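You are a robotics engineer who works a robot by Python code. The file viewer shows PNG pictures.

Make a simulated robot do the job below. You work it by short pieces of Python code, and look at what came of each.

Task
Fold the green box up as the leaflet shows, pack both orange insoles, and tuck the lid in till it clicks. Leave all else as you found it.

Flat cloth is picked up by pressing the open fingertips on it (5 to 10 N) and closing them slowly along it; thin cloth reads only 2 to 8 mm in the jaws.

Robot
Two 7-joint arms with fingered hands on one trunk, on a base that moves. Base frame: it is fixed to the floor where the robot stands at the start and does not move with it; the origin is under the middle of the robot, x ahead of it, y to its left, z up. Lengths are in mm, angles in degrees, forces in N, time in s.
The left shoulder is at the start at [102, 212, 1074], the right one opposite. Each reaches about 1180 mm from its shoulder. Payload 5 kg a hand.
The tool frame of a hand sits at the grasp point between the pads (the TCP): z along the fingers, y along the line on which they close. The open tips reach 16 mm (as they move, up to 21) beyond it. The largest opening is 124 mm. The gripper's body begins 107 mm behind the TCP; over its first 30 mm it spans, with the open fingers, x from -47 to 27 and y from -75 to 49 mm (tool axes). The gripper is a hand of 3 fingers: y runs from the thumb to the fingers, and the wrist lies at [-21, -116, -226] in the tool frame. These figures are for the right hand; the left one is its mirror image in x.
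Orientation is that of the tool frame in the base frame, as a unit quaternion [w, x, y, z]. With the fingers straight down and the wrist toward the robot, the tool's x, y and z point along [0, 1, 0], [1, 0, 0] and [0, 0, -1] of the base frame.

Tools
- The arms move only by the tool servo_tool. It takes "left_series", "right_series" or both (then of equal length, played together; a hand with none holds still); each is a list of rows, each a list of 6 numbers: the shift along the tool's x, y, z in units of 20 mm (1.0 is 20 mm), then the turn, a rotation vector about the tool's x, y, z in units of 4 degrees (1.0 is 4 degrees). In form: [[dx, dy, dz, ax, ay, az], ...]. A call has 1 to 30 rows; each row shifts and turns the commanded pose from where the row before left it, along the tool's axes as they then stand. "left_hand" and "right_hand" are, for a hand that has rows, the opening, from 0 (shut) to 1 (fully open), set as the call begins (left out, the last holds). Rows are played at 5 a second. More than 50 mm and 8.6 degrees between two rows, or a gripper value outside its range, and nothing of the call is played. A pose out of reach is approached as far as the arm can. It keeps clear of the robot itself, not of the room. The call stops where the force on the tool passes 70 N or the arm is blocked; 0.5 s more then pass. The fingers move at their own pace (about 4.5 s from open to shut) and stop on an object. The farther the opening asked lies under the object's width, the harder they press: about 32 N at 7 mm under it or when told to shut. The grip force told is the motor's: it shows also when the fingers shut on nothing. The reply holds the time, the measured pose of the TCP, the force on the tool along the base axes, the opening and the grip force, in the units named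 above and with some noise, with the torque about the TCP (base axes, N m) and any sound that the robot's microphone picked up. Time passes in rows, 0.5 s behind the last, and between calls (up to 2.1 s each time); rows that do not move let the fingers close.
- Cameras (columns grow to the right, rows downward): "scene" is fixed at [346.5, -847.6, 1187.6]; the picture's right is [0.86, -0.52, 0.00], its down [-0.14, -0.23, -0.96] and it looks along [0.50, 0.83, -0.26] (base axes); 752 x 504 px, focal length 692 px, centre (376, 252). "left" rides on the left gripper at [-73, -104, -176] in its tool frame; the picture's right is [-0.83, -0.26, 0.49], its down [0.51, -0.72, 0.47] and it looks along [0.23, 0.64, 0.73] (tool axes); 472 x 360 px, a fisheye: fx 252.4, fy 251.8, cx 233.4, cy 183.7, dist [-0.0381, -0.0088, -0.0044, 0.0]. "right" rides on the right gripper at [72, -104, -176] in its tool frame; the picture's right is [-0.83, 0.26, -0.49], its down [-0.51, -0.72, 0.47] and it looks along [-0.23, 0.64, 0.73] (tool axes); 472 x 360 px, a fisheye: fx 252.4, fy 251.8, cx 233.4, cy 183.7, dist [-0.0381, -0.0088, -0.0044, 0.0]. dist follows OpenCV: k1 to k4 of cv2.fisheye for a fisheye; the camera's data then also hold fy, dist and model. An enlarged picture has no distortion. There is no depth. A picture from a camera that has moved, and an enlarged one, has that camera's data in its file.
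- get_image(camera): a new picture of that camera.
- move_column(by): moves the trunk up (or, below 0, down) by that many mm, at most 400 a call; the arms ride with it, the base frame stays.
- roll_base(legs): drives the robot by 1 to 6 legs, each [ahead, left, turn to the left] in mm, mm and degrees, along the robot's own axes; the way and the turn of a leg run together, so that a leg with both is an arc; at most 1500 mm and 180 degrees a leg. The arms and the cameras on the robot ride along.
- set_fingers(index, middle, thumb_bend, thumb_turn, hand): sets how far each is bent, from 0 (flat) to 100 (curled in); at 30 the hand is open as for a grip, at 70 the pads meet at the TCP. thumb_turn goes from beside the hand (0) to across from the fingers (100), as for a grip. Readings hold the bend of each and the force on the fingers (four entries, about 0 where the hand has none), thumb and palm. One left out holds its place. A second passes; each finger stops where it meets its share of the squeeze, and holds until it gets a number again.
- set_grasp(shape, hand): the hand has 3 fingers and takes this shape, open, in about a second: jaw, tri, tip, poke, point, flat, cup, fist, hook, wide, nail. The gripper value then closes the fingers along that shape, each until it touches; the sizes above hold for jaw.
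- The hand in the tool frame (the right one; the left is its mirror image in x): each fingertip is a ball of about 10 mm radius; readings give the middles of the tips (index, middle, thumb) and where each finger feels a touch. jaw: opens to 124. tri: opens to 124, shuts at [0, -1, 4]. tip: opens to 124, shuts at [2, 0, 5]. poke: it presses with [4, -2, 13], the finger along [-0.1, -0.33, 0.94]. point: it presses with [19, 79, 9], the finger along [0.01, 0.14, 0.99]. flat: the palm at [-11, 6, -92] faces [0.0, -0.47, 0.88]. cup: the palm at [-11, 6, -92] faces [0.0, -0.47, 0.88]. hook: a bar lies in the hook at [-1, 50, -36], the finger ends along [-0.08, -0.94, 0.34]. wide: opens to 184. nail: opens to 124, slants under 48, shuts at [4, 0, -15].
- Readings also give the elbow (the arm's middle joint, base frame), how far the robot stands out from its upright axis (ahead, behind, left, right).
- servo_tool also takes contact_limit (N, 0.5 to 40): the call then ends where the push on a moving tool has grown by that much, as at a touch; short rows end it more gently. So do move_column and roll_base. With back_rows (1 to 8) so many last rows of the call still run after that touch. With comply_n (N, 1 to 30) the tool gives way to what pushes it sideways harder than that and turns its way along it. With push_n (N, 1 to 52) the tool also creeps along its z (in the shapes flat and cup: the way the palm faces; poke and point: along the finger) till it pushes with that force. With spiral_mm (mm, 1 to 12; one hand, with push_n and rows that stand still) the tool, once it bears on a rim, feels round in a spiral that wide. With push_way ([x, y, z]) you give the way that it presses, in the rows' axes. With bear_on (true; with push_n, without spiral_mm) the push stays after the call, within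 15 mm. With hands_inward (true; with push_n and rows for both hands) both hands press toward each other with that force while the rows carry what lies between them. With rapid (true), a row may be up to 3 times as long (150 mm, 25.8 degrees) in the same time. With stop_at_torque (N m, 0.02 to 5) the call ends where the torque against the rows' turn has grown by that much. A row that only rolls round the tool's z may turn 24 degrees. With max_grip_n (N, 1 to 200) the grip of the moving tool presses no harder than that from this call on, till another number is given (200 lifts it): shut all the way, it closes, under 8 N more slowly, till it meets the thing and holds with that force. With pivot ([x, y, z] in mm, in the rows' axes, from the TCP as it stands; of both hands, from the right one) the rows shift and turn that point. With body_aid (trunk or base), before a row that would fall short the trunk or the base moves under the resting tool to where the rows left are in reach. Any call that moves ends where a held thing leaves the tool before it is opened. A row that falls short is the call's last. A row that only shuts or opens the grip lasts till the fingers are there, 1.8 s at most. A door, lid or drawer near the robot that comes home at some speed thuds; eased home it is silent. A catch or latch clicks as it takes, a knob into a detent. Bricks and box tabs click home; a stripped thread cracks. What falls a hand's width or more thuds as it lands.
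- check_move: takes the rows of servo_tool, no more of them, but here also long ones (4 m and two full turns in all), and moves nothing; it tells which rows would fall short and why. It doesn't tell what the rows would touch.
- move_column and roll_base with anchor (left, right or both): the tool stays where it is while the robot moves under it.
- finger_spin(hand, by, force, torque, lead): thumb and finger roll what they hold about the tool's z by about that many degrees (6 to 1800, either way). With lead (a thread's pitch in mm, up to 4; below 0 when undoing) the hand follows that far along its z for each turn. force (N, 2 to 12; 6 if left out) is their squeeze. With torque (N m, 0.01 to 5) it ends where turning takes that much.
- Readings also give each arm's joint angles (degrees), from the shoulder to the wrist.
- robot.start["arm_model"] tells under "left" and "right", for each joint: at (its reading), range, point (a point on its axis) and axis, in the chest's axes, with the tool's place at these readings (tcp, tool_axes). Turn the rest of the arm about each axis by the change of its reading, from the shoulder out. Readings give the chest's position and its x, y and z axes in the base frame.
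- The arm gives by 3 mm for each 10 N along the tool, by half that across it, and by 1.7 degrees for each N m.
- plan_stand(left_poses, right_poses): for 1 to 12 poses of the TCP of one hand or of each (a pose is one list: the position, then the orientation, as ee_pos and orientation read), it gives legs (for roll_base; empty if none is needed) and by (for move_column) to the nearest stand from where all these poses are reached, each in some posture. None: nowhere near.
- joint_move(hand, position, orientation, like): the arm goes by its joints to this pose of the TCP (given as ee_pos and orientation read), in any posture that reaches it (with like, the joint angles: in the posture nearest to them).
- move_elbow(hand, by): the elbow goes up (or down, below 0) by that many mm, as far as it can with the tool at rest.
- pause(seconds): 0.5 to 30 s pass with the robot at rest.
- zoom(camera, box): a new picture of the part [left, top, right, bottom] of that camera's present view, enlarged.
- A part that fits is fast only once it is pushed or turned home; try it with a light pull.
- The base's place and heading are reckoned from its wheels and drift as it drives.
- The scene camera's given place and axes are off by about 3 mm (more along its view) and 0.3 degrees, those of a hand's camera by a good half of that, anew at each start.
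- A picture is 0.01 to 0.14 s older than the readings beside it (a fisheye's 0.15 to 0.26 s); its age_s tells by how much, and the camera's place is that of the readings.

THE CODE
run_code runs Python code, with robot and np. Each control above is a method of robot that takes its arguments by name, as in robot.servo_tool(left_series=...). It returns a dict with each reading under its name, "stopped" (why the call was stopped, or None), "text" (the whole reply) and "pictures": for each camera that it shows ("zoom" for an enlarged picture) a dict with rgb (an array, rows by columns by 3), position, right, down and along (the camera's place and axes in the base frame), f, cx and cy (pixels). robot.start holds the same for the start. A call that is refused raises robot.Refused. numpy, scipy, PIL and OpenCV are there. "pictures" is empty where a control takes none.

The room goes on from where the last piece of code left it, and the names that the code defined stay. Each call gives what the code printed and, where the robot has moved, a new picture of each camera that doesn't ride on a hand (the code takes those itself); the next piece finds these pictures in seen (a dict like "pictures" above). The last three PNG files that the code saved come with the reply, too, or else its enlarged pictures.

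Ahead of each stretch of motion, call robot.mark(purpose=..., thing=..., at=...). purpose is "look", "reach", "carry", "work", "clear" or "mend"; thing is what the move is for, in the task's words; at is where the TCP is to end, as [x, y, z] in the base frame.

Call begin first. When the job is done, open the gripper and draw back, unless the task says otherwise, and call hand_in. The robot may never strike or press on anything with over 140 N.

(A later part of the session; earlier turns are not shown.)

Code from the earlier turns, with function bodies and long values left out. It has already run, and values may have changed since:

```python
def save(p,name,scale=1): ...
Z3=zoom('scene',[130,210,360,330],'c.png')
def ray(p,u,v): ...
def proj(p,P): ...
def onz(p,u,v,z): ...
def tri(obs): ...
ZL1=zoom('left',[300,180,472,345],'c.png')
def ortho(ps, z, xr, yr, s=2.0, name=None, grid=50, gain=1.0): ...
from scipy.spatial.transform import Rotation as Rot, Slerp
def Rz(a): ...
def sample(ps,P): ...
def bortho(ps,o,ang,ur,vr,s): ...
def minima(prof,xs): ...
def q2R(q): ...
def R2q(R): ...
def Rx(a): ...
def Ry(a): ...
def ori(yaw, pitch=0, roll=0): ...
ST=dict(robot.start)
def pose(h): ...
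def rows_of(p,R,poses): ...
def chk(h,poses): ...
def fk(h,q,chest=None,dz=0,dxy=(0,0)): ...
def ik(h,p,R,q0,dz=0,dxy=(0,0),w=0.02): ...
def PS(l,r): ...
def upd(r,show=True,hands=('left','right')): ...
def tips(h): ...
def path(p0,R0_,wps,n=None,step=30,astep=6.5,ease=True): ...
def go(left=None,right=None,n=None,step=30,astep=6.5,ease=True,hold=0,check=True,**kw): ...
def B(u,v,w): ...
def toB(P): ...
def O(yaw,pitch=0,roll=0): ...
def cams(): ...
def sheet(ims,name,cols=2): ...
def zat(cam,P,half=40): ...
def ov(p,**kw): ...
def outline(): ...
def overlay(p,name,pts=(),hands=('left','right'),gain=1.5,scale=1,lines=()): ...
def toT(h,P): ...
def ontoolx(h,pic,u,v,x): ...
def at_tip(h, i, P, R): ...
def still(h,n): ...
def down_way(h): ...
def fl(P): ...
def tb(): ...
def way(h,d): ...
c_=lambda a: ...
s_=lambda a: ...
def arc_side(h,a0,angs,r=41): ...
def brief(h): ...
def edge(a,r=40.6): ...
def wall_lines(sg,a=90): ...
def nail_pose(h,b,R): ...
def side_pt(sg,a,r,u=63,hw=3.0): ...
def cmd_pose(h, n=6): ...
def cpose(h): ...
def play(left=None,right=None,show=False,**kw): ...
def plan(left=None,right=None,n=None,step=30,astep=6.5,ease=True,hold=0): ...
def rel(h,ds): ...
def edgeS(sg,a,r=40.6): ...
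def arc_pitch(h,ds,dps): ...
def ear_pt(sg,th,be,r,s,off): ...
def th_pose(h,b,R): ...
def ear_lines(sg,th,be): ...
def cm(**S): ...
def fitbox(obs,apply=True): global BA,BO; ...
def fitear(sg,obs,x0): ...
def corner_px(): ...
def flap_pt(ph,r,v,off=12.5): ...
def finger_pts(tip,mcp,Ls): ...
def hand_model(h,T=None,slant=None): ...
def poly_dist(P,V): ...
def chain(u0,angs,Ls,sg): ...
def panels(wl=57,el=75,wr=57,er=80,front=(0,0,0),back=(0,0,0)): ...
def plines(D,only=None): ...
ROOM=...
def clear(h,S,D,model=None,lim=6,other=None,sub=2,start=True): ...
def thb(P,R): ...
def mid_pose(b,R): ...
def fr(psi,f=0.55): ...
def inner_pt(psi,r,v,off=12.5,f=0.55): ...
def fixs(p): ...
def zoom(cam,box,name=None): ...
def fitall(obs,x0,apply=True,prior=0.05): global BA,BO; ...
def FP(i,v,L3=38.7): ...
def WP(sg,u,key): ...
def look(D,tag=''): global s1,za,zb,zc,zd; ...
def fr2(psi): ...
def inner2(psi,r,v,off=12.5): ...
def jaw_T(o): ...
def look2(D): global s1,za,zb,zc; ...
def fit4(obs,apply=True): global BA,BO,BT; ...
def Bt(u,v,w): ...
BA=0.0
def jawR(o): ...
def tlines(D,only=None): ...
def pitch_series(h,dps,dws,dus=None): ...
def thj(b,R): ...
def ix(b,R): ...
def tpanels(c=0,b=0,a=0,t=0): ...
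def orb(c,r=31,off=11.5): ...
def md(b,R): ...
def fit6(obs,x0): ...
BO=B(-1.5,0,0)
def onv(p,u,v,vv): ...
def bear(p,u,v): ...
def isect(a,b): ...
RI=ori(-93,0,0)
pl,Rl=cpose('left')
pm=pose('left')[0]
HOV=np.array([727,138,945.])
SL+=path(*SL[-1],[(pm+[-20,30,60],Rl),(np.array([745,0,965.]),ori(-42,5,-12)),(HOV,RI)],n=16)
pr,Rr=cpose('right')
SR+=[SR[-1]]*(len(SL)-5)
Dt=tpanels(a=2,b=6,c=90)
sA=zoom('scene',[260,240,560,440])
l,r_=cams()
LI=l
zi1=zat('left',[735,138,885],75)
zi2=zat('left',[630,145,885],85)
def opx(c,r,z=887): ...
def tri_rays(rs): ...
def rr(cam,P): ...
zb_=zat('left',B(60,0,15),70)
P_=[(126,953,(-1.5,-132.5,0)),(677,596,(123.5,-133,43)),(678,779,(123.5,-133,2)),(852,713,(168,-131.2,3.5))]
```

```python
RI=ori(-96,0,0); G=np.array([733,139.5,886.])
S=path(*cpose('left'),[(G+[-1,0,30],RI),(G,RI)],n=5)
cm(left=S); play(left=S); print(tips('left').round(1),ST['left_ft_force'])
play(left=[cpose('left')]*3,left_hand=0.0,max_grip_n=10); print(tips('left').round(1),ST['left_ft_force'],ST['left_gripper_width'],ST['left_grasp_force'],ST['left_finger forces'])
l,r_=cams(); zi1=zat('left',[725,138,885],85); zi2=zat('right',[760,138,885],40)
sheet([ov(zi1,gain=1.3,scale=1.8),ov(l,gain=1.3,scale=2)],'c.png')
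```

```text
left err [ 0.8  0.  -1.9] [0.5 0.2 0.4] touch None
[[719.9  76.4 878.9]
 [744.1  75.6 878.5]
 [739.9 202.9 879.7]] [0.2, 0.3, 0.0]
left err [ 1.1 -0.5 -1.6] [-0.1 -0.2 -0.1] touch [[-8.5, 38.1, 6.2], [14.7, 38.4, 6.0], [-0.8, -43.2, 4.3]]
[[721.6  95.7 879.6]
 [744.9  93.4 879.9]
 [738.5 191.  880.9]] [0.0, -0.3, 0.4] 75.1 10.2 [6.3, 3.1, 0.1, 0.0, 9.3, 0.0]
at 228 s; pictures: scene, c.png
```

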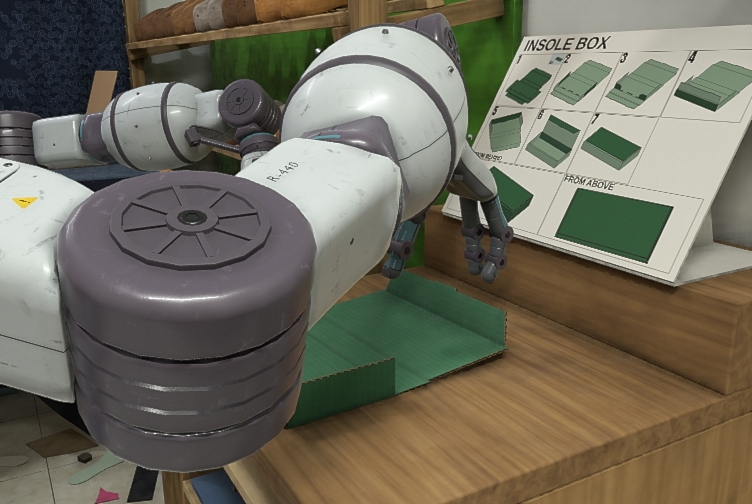

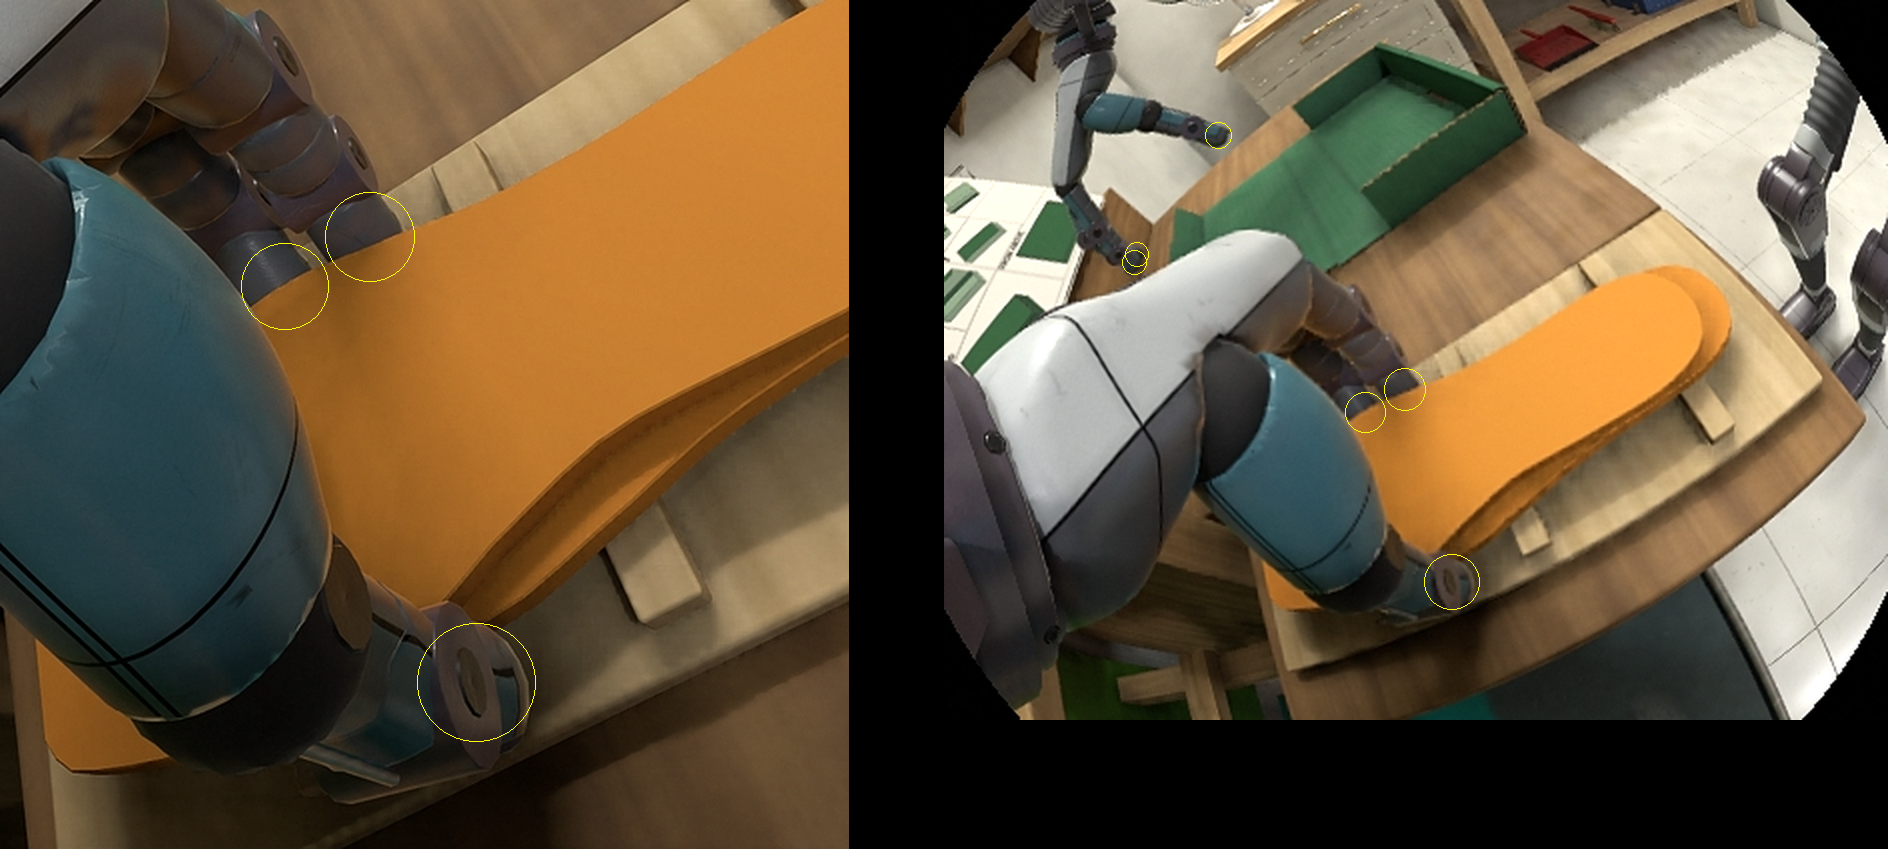

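```python
pl,Rl=cpose('left'); RP=ori(-96+90+2.3+BA,0,0)
S=path(pl,Rl,[(pl+[0,0,20],Rl),(pl+[-6,-18,55],Rl),(np.array([680,-10,952.]),ori(-48,0,0)),(B(78,36,74),RP)],n=21,step=22)
S=[(pl+[0,0,3],Rl)]+S
Dt=tpanels(b=6,c=70)
clear('left',S[3:],Dt,start=False,lim=12)
cm(left=S+[(B(78,32,21),RP)])
robot.mark(purpose='carry',thing='both orange insoles',at=fl(B(78,32,21)))
play(left=S,max_grip_n=14); brief('left'); print(ST['left_gripper_width'],ST['left_grasp_force'])
l,r_=cams(); sheet([ov(l,gain=1.3,scale=2),ov(r_,gain=1.5,scale=2)],'c.png')
sA=zoom('scene',[260,240,560,440]); overlay(sA,'a.png',scale=1.6,gain=1.6)
```

```text
left err [1.4 0.2 2. ] [-0.2  0.1  0. ] touch [[-8.6, 37.0, 5.8], [15.1, 36.4, 5.1], [-1.1, -44.4, 3.7]]
left t 235.3 tcp [79.4 36.2 76. ] F [0.2, -0.1, 0.1] ff [9.0, 4.6, 0.0, 0.0, 13.6, 0.0] tips [[122.4, 23.8, 70.7], [125.1, 48.9, 71.6], [29.4, 39.8, 72.9]] stopped None
73.2 14.1
at 236 s; pictures: scene, c.png, a.png
```

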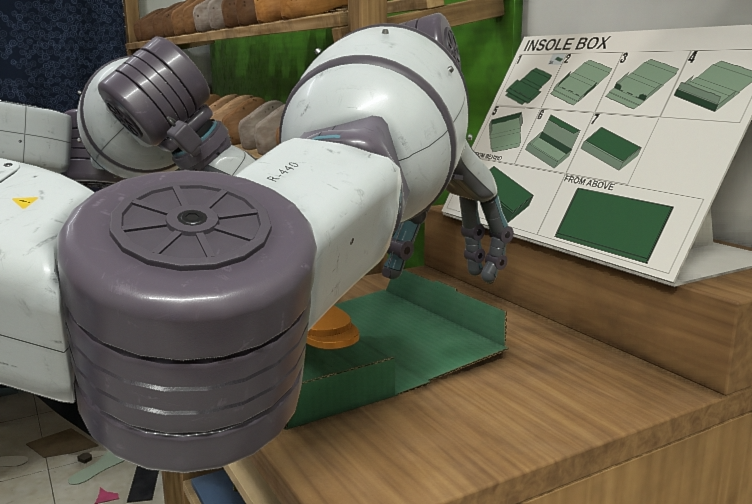

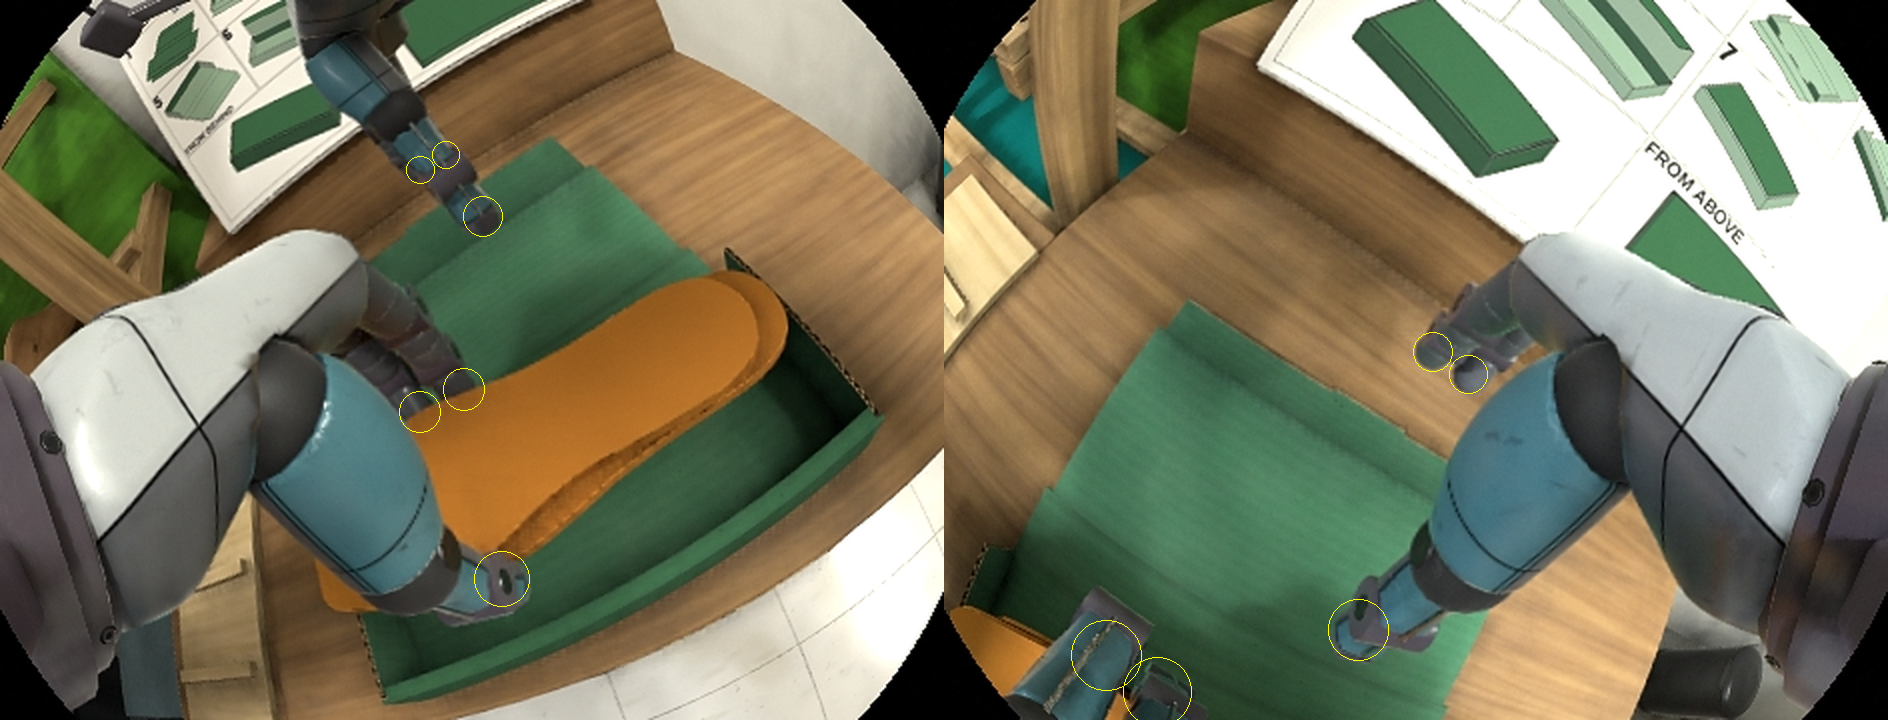

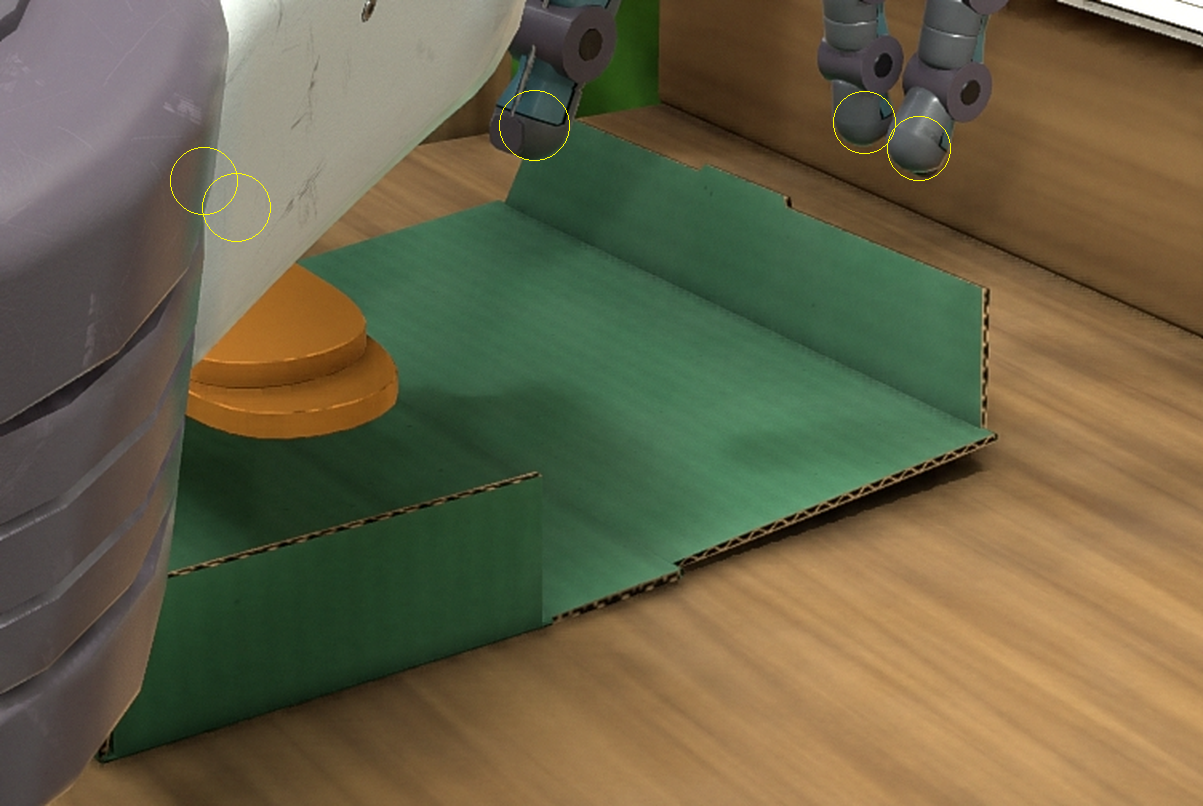

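```python
def onw(p,u,v,w):
    o,d=ray(p,u,v); return toB(o+d*(BO[2]+w-o[2])/d[2]).round(1)
for nm,u,v,w in(('heel lower',777,295,73),('heel lower',786,315,73),('heel lower',765,281,73),('heel upper',748,300,80),('toe upper',318,590,82),('toe upper',316,565,82),('toe corner',326,606,82),('rear edge',420,410,81),('rear edge',680,283,80),('front edge',715,405,73),('wallR rear',727,250,43),('wallR front',876,410,43),('wallL front',383,695,43),('wallL',361,620,43),('front top',600,630,43)):
    print(nm,onw(l,u/2,v/2,w))
print(onw(sA,300/1.6,411/1.6,73),onw(sA,350/1.6,402/1.6,73),onw(sA,350/1.6,402/1.6,70))
```

```text
heel lower [  67.7 -117.4   73. ]
heel lower [  57.6 -113.7   73. ]
heel lower [  76.8 -118.2   73. ]
heel upper [  70.3 -102.4   80. ]
toe upper [ 59.  125.4  82. ]
toe upper [ 71.8 123.4  82. ]
toe corner [ 49.6 122.6  82. ]
rear edge [118.1  44.4  81. ]
rear edge [ 96.9 -85.1  80. ]
front edge [ 44.9 -64.8  73. ]
wallR rear [ 123.9 -131.1   43. ]
wallR front [   6.3 -131.8   43. ]
wallL front [  6.8 134.6  43. ]
wallL [ 51.1 134.7  43. ]
front top [-2.9 19.9 43. ]
[  58.7 -124.7   73. ] [  71.4 -126.4   73. ] [  75.1 -120.2   70. ]
at 236 s; pictures: none, as the robot has not moved
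```

```python
def lidpts(a,b,c):
    P=chain(126.8,(a,b,c),[41.2,116.7,40.5],1); return P
def on_flap(a,b,c,r,off=0):
    P=lidpts(a,b,c); t=a+b+c; return P[2]+r*np.array([c_(t),s_(t)])+off*np.array([s_(t),-c_(t)])
def on_lid(a,b,d,off=0):
    P=lidpts(a,b,0); t=a+b; return P[2]-d*np.array([c_(t),s_(t)])+off*np.array([s_(t),-c_(t)])
def pinchR(a,b,c,pit,v=-72,r=25,yaw=0):
    q=on_flap(a,b,c,r); R=O(yaw,pit,0); return (B(q[0],v,q[1])-R@np.array([0,-0.5,4.]),R)
SL=path(*cpose('left'),[(B(79.5,34,55),RP),(B(79.5,34,21),RP)],n=8)
PR=pinchR(1,5,70,-4)
SR=path(*cpose('right'),[(PR[0]+[-12,0,38],PR[1])],n=8)
clear('right',SR,Dt,other=SL,lim=15); clear('left',SL,Dt,other=SR,lim=5)
cm(left=SL,right=SR)
play(left=SL,right=SR,right_hand=0.25); brief('left')
l,r_=cams(); overlay(l,'a.png',scale=2,gain=1.3)
```

```text
left 7 {'floor': ('indexN', 4.5), 'rear': ('indexN', 4.5)}
left 8 {'floor': ('indexN', 0.7), 'rear': ('indexN', 0.7), 'table': ('indexN', 3.7)}
left err [ 0.4  0.5 -0.2] [ 0.2 -0.2 -0.1] touch [[-8.6, 38.2, 5.8], [15.1, 37.0, 6.0], [-1.3, -42.3, 4.0]]
right err [ 0.4  0.5 -0. ] [-0.2  0.2  0.1] touch None
left t 240.3 tcp [79.9 34.4 20.8] F [0.2, -0.5, -0.8] ff [9.2, 4.4, 0.0, 0.1, 13.6, 0.0] tips [[124.9, 23.0, 15.6], [125.7, 47.1, 16.7], [29.0, 36.7, 16.1]] stopped None
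at 240 s; pictures: scene, a.png
```

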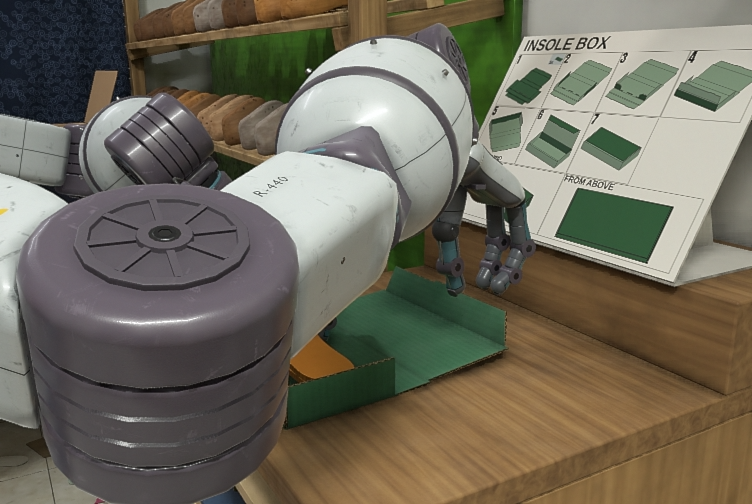

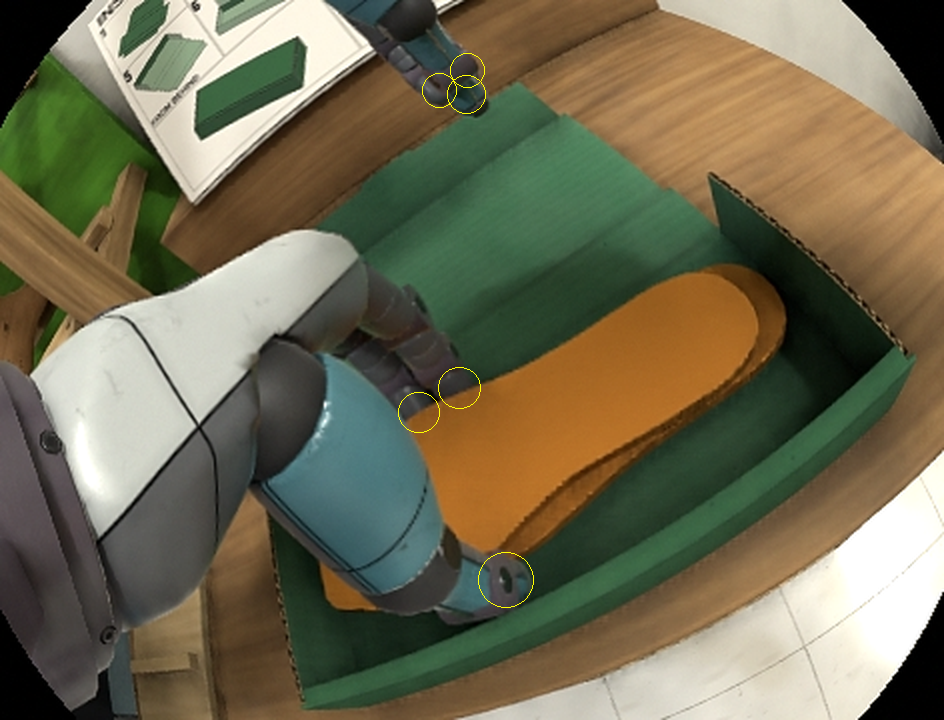

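```python
def ab(th):
    a=np.interp(th,[6,20,105,180],[1,11,90,90]); return a,th-a
ths=list(range(6,131,8))
def pitR(th): return np.interp(th,[6,30,80,130],[-4,12,46,84])
MR=hand_model('right',jawR(0)); ML=hand_model('left',jaw_T(38))
SRs=[pinchR(*ab(t),70,pitR(t)) for t in ths]; Ds=[tpanels(a=ab(t)[0],b=ab(t)[1],c=70) for t in ths]
print(robot.check_move(right_series=rows_of(*cpose('right'),SRs))['text'])
for yaw,pit,rol in((-40,0,0),(-55,0,0)):
    RH=O(yaw,pit,rol); PH=(B(68,62,35),RH); print(yaw,toB(np.array(jaw_T(38))@RH.T+PH[0]).round(0).tolist())
    clear('right',SRs,[{k_:v for k_,v in D_.items() if k_!='flap'} for D_ in Ds],model=MR,other=[PH]*len(ths),start=False,lim=10)
    clear('left',[PH]*len(ths),Ds,model=ML,other=False,start=False,lim=10)
```

```text
right hand would fall short: row 13, 14 (row 13: joint 4 at its end (1 is at the shoulder); short by 22.0 mm and 5.0 degrees; another posture of the arm reaches the last pose; with body_aid the robot looks for a place from which the rows are in reach)
right fingertips at the last pose, as now bent (base frame): [[604.0, -242.0, 1010.0], [606.0, -266.0, 1013.0], [597.0, -250.0, 967.0]]
-40 [[85.0, 37.0, 29.0], [100.0, 55.0, 29.0], [46.0, 81.0, 31.0]]
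right 8 {'lid': ('middleN', 9.9)}
right 9 {'lid': ('middleN', 9.3)}
right 10 {'lid': ('middleN', 8.9)}
right 11 {'lid': ('middleN', 8.5)}
right 12 {'lid': ('middleN', 8.2)}
right 13 {'lid': ('middleN', 7.9)}
right 14 {'lid': ('middleN', 7.6)}
right 15 {'lid': ('middleN', 7.3)}
left 10 {'lid': ('middle1', 5.3), 'flap': ('palm', 6.8)}
left 11 {'rear': ('middle2', 8.2), 'lid': ('middle1', -4.7), 'flap': ('palm', -10.3)}
left 12 {'rear': ('middle2', 2.9), 'lid': ('palm', -17.4), 'flap': ('palm', -17.7)}
left 13 {'rear': ('middle2', 1.0), 'lid': ('palm', -18.4), 'flap': ('palm', -17.8)}
left 14 {'rear': ('middle2', 1.0), 'lid': ('middle2', -12.7), 'flap': ('thumb1', -18.3)}
left 15 {'rear': ('middle2', 1.0), 'lid': ('index1', -12.2), 'flap': ('thumb1', -17.8)}
-55 [[78.0, 33.0, 29.0], [97.0, 47.0, 29.0], [51.0, 86.0, 31.0]]
right 8 {'lid': ('middleN', 9.9)}
right 9 {'lid': ('middleN', 9.3)}
right 10 {'lid': ('middleN', 8.9)}
right 11 {'lid': ('middleN', 8.5)}
right 12 {'lid': ('middleN', 8.2)}
right 13 {'lid': ('middleN', 7.9)}
right 14 {'lid': ('middleN', 7.6)}
right 15 {'lid': ('middleN', 7.3)}
left 10 {'flap': ('palm', 6.6)}
left 11 {'lid': ('palm', 1.3), 'flap': ('palm', -12.8)}
left 12 {'rear': ('middle2', 9.0), 'lid': ('palm', -17.9), 'flap': ('palm', -17.8)}
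left 13 {'rear': ('middle2', 7.0), 'lid': ('middle1', -13.2), 'flap': ('palm', -17.8)}
left 14 {'rear': ('middle2', 7.0), 'lid': ('palm', -15.3), 'flap': ('thumb1', -17.6)}
left 15 {'rear': ('middle2', 7.0), 'lid': ('index1', -13.2), 'flap': ('thumb1', -17.0)}
at 240 s; pictures: scene
```

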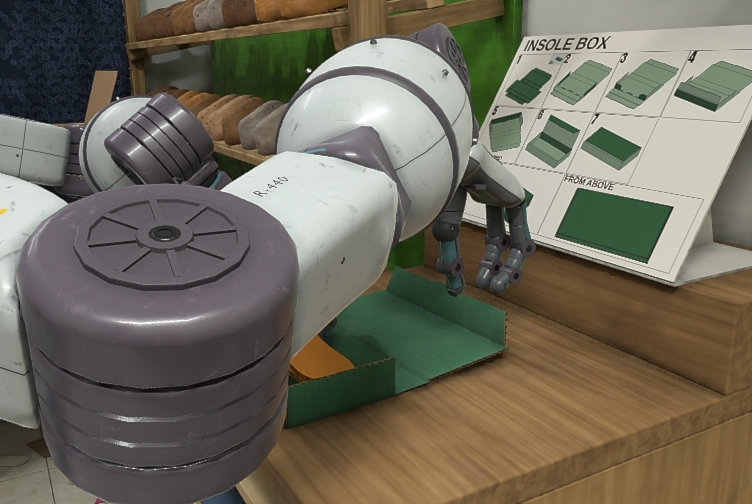

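```python
robot.mark(purpose='clear',thing='both orange insoles',at=fl(B(76,40,50)))
S=rel('left',[(0,0,0),(0,0,0),(0,0,0),(0,0,2),(0,0,12),(0,2,24),(-1,5,30)])
play(left=S,left_hand=0.70); brief('left')
print(ST['trunk travel left (down, up)'],ST['chest position'],ST['right_joint angles'],ST['left_joint angles'])
print([ (j['range']) for j in robot.start['arm_model']['right']['joints']] if 'joints' in robot.start['arm_model']['right'] else robot.start['arm_model']['right'].keys())
l,r_=cams(); overlay(l,'a.png',scale=2,gain=1.3,lines=plines(Dt,('floor','wallR','wallL')))
```

```text
left err [ 1.2  0.4 -0.9] [0. 0. 0.] touch None
left t 243.0 tcp [79.3 39.7 50.5] F [-0.3, 0.6, -0.3] ff [0.0, 0.1, 0.0, 0.0, 0.0, 0.0] tips [[132.1, 28.0, 45.8], [133.6, 51.4, 45.7], [24.5, 42.9, 45.8]] stopped None
[-362.0, 201.0] [66.2, -0.6, 1178.7] [101.6, 46.9, -60.6, 97.0, 55.7, -80.8, 41.2] [106.0, 17.4, -78.5, 116.1, 40.8, -102.7, 85.8]
dict_keys(['at', 'range', 'point', 'axis', 'slides', 'tcp', 'tool_axes'])
at 243 s; pictures: scene, a.png
```

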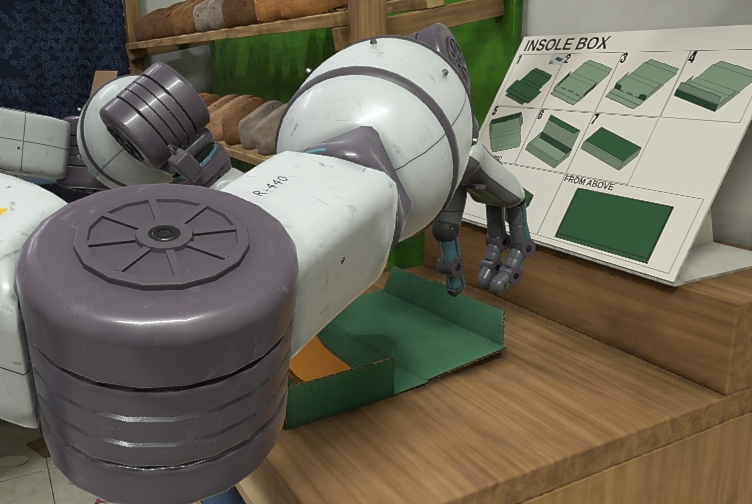

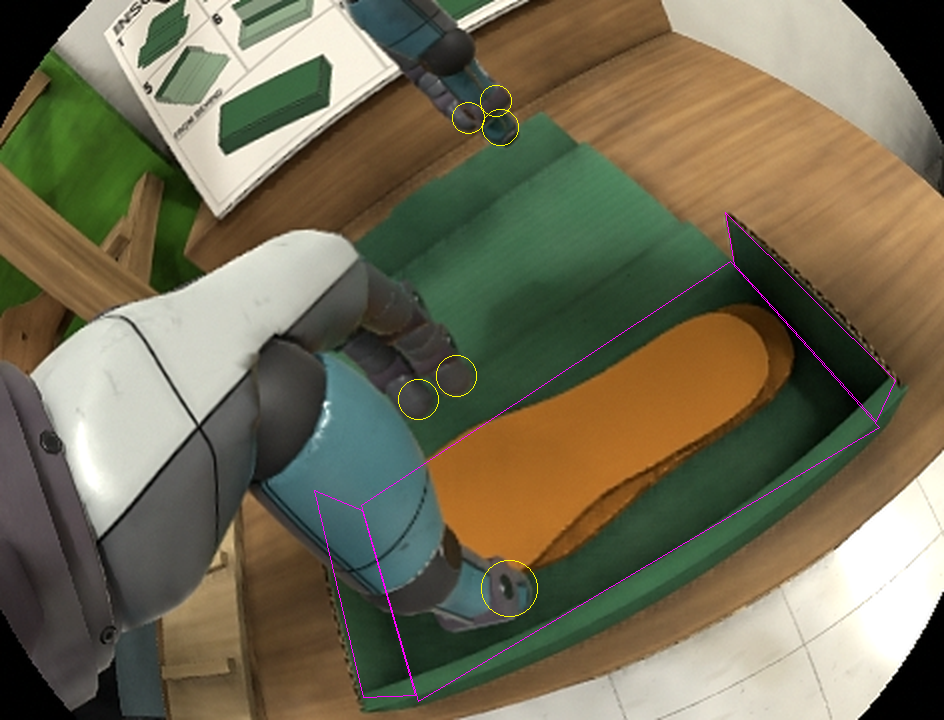

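```python
sA=zoom('scene',[260,240,560,440]); overlay(sA,'a.png',scale=2,gain=1.8)
zl=zat('left',B(120,20,10),45); overlay(zl,'b.png',scale=1.6,gain=1.8,hands=())
am=robot.start['arm_model']['right']; print(am['range'],am['point'],am['at'])
for nm,u,v,w in(('rear edge',432,458,17),('rear edge',460,437,17),('heel',779,322,10),('wallR rear',728,214,43),('wallR front',897,378,43),('wallL front',362,698,43)): print(nm,onw(l,u/2,v/2,w))
sh=np.array(ST['chest position'])+np.array(am['point'][1])@np.array(ST['chest axes']); print('shoulder',sh)
for t,(p,R) in zip(ths,SRs): w=p+R@[-21,-116,-226]; print(t,w.round(0),round(np.linalg.norm(w-sh)),round(np.linalg.norm(w-sh-[-35,0,150])))
```

```text
[[-66.0, 170.0], [-23.0, 147.0], [-147.0, 147.0], [2.0, 144.0], [-164.0, 164.0], [-115.0, 115.0], [-172.0, 172.0]] [[20.0, -128.0, 0.0], [20.0, -211.7, 0.0], [-7.4, -351.1, 20.5], [-51.7, -675.8, 98.4], [32.5, -609.7, 197.4], [194.7, -414.4, 357.7], [247.5, -414.4, 342.3]] [53.21, 103.81, 3.47, 131.21, -91.64, 68.3, -135.57]
rear edge [118.7  67.9  17. ]
rear edge [120.5  48.5  17. ]
heel [  74.2 -121.8   10. ]
wallR rear [ 121.9 -131.4   43. ]
wallR front [   4.2 -132.6   43. ]
wallL front [  3.9 132.1  43. ]
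shoulder [  83.17    -212.3     1168.13917]
6 [ 758. -265. 1135.] 678 735
14 [ 730. -266. 1146.] 650 705
22 [ 700. -267. 1154.] 620 675
30 [ 669. -268. 1159.] 588 643
38 [ 636. -269. 1160.] 556 611
46 [ 602. -271. 1158.] 522 580
54 [ 569. -272. 1151.] 489 550
62 [ 535. -273. 1141.] 457 522
70 [ 502. -274. 1126.] 426 497
78 [ 471. -276. 1108.] 398 477
86 [ 441. -277. 1083.] 374 462
94 [ 414. -278. 1055.] 356 456
102 [ 390. -279. 1022.] 346 457
110 [ 373. -280.  987.] 349 469
118 [ 363. -280.  950.] 361 489
126 [ 357. -280.  911.] 381 515
at 243 s; pictures: a.png, b.png
```

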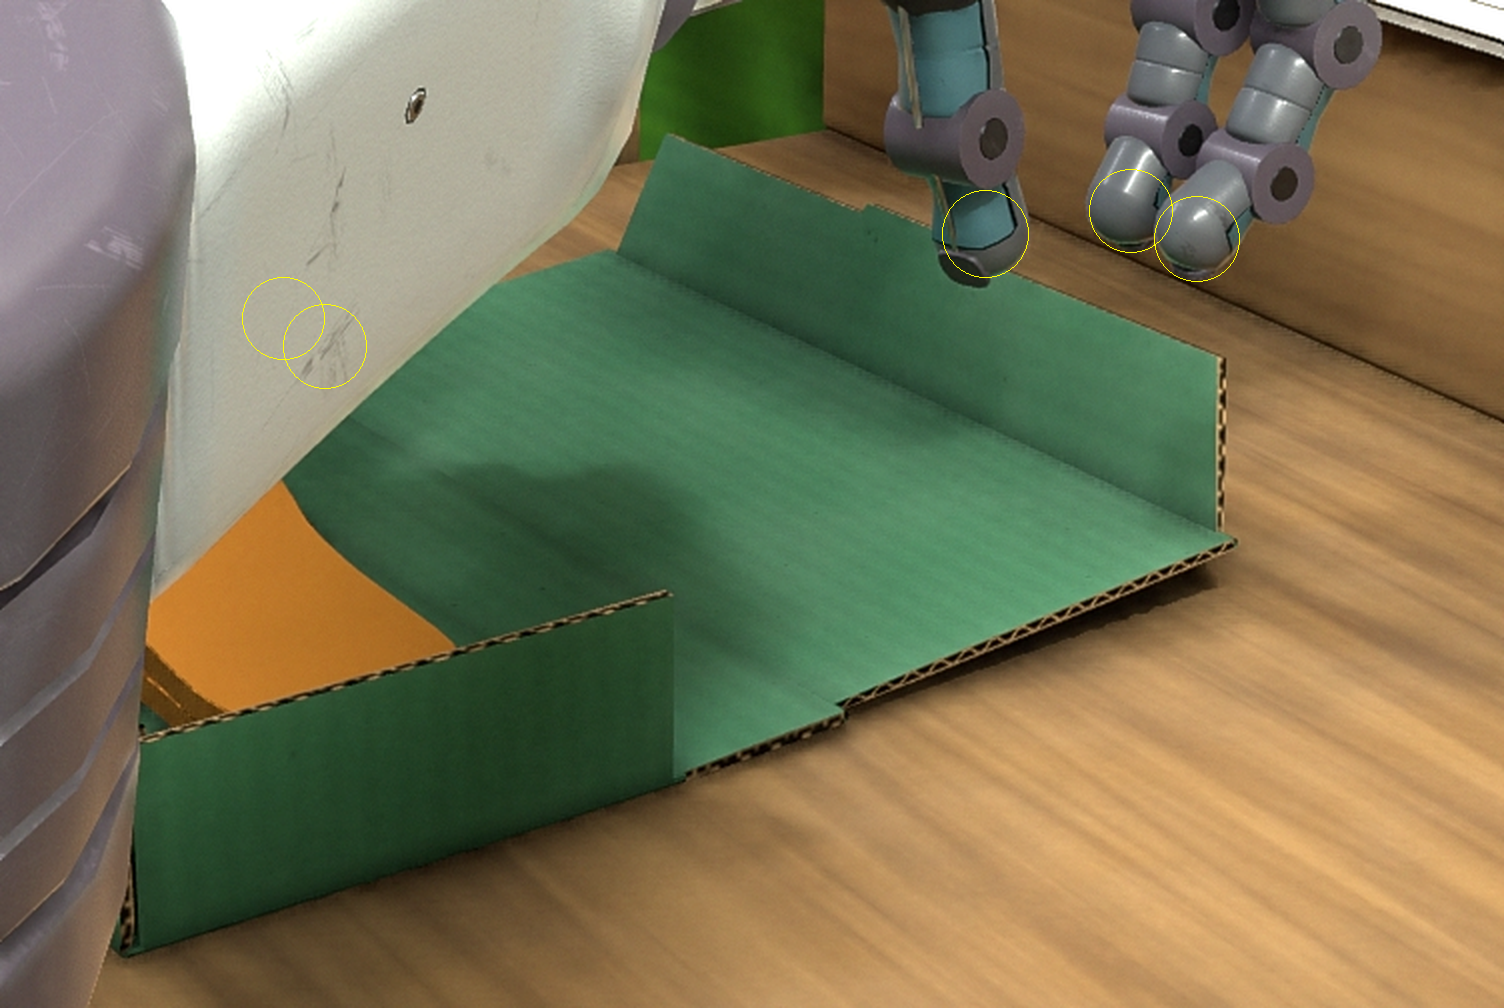

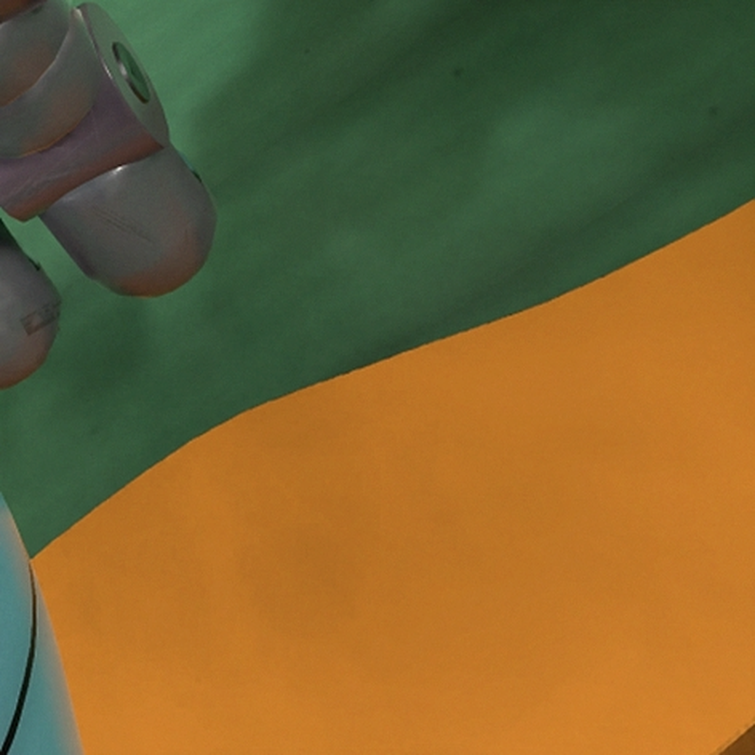

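```python
BO=B(-2,0,0)
robot.mark(purpose='reach',thing='tuck flap of the lid',at=fl(pinchR(1,5,70,-4,v=-82)[0]))
r=robot.move_column(by=100,anchor='both'); upd(r,False); print(r['stopped'],ST['chest position'],ST['right_joint angles'],ST['left_joint angles'],ST['right_elbow'],ST['left_elbow']); brief('left');brief('right')
JS=[[-8.9,5.8,4.9],[15.4,3.3,4.1],[1.3,-7.3,2.1]]; ML=hand_model('left',JS)
RH=O(-18,24,0); PH=(B(62,66,29)-RH@np.array(JS[2]),RH)
SRs=[pinchR(*ab(t),70,pitR(t),v=-82) for t in ths]
print(robot.check_move(right_series=rows_of(*cpose('right'),[SRs[0]]+SRs),left_series=rows_of(*cpose('left'),[PH]*(len(SRs)+1)))['text'])
clear('right',SRs,[{k_:v for k_,v in D_.items() if k_ not in('flap','lid')} for D_ in Ds],model=MR,other=[PH]*len(ths),start=False,lim=14)
clear('left',[PH]*len(ths),Ds,model=ML,other=False,start=False,lim=14)
```

```text
None [45.9, 0.8, 1277.5] [90.5, 45.8, -66.7, 92.0, 52.0, -70.9, 42.1] [95.2, 18.5, -86.9, 111.2, 34.7, -93.1, 87.8] [395.9, -531.1, 1139.3] [504.3, 332.0, 1120.1]
left t 245.2 tcp [81.1 39.3 50.2] F [0.4, -0.2, -0.7] ff [0.1, 0.0, 0.1, 0.0, 0.1, 0.0] tips [[133.9, 27.6, 45.5], [135.3, 51.0, 45.3], [26.2, 42.5, 45.6]] stopped None
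right t 245.2 tcp [281.5 -70.9  79.4] F [0.5, -0.6, 0.4] ff [0.0, 0.0, 0.0, 0.0, 0.1, 0.0] tips [[306.2, -63.1, 72.9], [305.8, -86.8, 72.3], [254.5, -70.7, 78.2]] stopped None
every row is in reach
left fingertips at the last pose, as now bent (base frame): [[673.0, -135.0, 910.0], [680.0, -113.0, 910.0], [580.0, -100.0, 867.0]]
right fingertips at the last pose, as now bent (base frame): [[604.0, -251.0, 1014.0], [605.0, -275.0, 1014.0], [594.0, -259.0, 963.0]]
left 0 {'floor': ('thumbN', 12.3)}
left 1 {'floor': ('thumbN', 12.3)}
left 2 {'floor': ('thumbN', 12.3)}
left 3 {'floor': ('thumbN', 12.3)}
left 4 {'floor': ('thumbN', 12.3)}
left 5 {'floor': ('thumbN', 12.3)}
left 6 {'floor': ('thumbN', 12.3)}
left 7 {'floor': ('thumbN', 12.3)}
left 8 {'floor': ('thumbN', 12.3)}
left 9 {'floor': ('thumbN', 12.3)}
left 10 {'floor': ('thumbN', 12.3)}
left 11 {'floor': ('thumbN', 12.3), 'flap': ('palm', 11.5)}
left 12 {'floor': ('thumbN', 12.3), 'flap': ('palm', -3.6)}
left 13 {'floor': ('thumbN', 12.3), 'lid': ('middle1', 0.4), 'flap': ('palm', -15.3)}
left 14 {'floor': ('thumbN', 12.3), 'lid': ('palm', -13.4), 'flap': ('palm', -16.6)}
left 15 {'floor': ('thumbN', 12.3), 'lid': ('middle1', -13.5), 'flap': ('palm', -8.6)}
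at 245 s; pictures: scene
```

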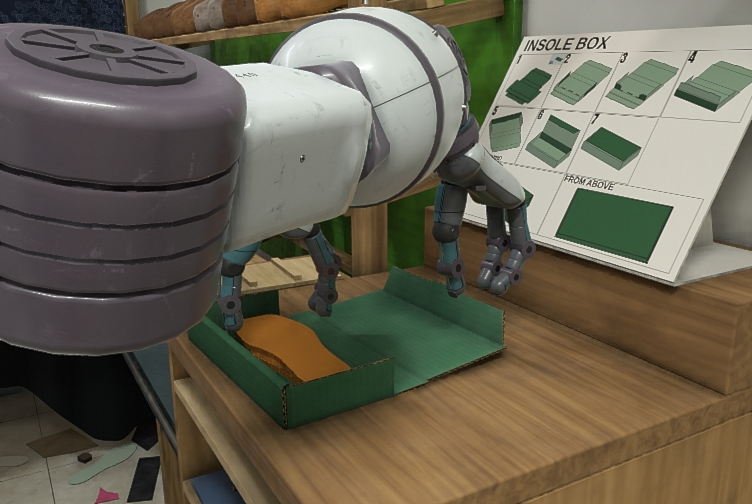

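```python
n=18
pl,Rl=cpose('left'); t0=toB(tips('left')[2]); sl=Slerp([0,1],Rot.from_matrix([Rl,RH]))
SL=[]
for i in range(1,n+1):
    o=max(-5.4,87-27*0.2*i); s=min(1,i/15); s=s*s*(3-2*s)
    th=t0+(np.array([62,66,40])-t0)*s
    if i>14: th[2]=[36,31,26,22.5][i-15]
    R=sl(s).as_matrix(); SL.append((B(*th)-R@np.array([1.3*s,-(o/2+10),np.interp(o,[0,80],[2.1,4.6])]),R))
    if i in(3,6,9,12,15): clear('left',[SL[-1]],Dt,model=hand_model('left',jaw_T(max(o,0))),start=False,lim=8)
print([toB(p).round(0).tolist() for p,R in SL])
PR=pinchR(1,5,70,-4,v=-82); print(toB(PR[0]))
SR=path(*cpose('right'),[(PR[0]+[2,0,22],PR[1]),PR],n=7); SR=[cpose('right')]*(n-7)+SR
clear('right',SR[-7:],Dt,other=SL[-7:],lim=6); cm(left=SL,right=SR)
```

```text
[[77.0, 39.0, 50.0], [76.0, 40.0, 51.0], [75.0, 41.0, 51.0], [75.0, 42.0, 52.0], [74.0, 43.0, 52.0], [75.0, 45.0, 53.0], [75.0, 47.0, 53.0], [75.0, 49.0, 53.0], [76.0, 51.0, 53.0], [76.0, 53.0, 53.0], [76.0, 55.0, 52.0], [76.0, 57.0, 51.0], [75.0, 59.0, 50.0], [74.0, 60.0, 49.0], [72.0, 61.0, 43.0], [70.0, 62.0, 37.0], [67.0, 63.0, 31.0], [67.0, 63.0, 27.0]]
[290.88028554 -82.          42.63028193]
at 245 s; pictures: scene
```

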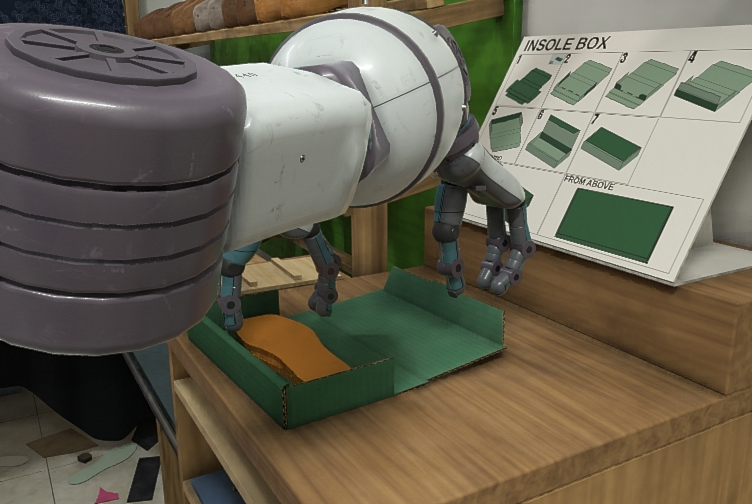

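```python
SL=SL[:14]+[(B(62,66,w)-RH@np.array([1.3,y,2.1]),RH) for w,y in((38.5,-13),(36,-10.3),(32,-7.6),(27,-7.3),(22.5,-7.3))]; SR=[SR[0]]+SR
play(left=SL,right=SR,left_hand=0.0,max_grip_n=200); brief('left'); brief('right')
play(right=[cpose('right')]*2,right_hand=0.0,max_grip_n=12); brief('right'); print(ST['right_gripper_width'],ST['right_grasp_force'],ST['right_fingertips'])
LN=plines(Dt,('lid','flap','wallR','rear'))
sA=zoom('scene',[180,200,560,450]); overlay(sA,'a.png',scale=2,gain=1.7,lines=LN)
```

```text
left err [-0.1 -2.   3.1] [-0.  -0.1  0.1] touch [None, [11.1, 2.8, 5.0], None]
right err [ 0.7 -1.  -0.8] [ 0.2 -0.1 -0. ] touch None
left t 250.2 tcp [67.  60.9 30.5] F [-1.4, -1.5, 8.3] ff [0.0, 24.5, 0.1, 0.0, 0.1, 0.0] tips [[62.5, 51.2, 27.9], [75.0, 77.2, 28.9], [70.7, 61.3, 38.2]] stopped None
right t 250.2 tcp [291.5 -83.   41.8] F [-0.2, -0.1, 0.4] ff [0.1, 0.1, 0.0, 0.0, 0.0, 0.0] tips [[316.3, -75.3, 35.4], [315.8, -99.0, 34.7], [264.6, -82.7, 40.5]] stopped None
right err [0.8 0.1 1.9] [-0.1  0.1  0.2] touch [[8.0, 0.0, 2.6], [-15.5, 0.4, 3.7], [1.2, -4.5, 3.6]]
right t 252.6 tcp [291.6 -81.9  44.1] F [-1.0, 1.2, -0.2] ff [4.6, 3.1, 0.1, 0.1, 9.1, 0.1] tips [[298.3, -73.9, 39.7], [299.1, -96.7, 38.8], [279.1, -82.2, 42.1]] stopped None
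2.7 12.0 [[8.0, 7.0, 3.9], [-14.8, 7.8, 4.7], [-0.3, -12.3, 2.9]]
at 253 s; pictures: scene, a.png
```

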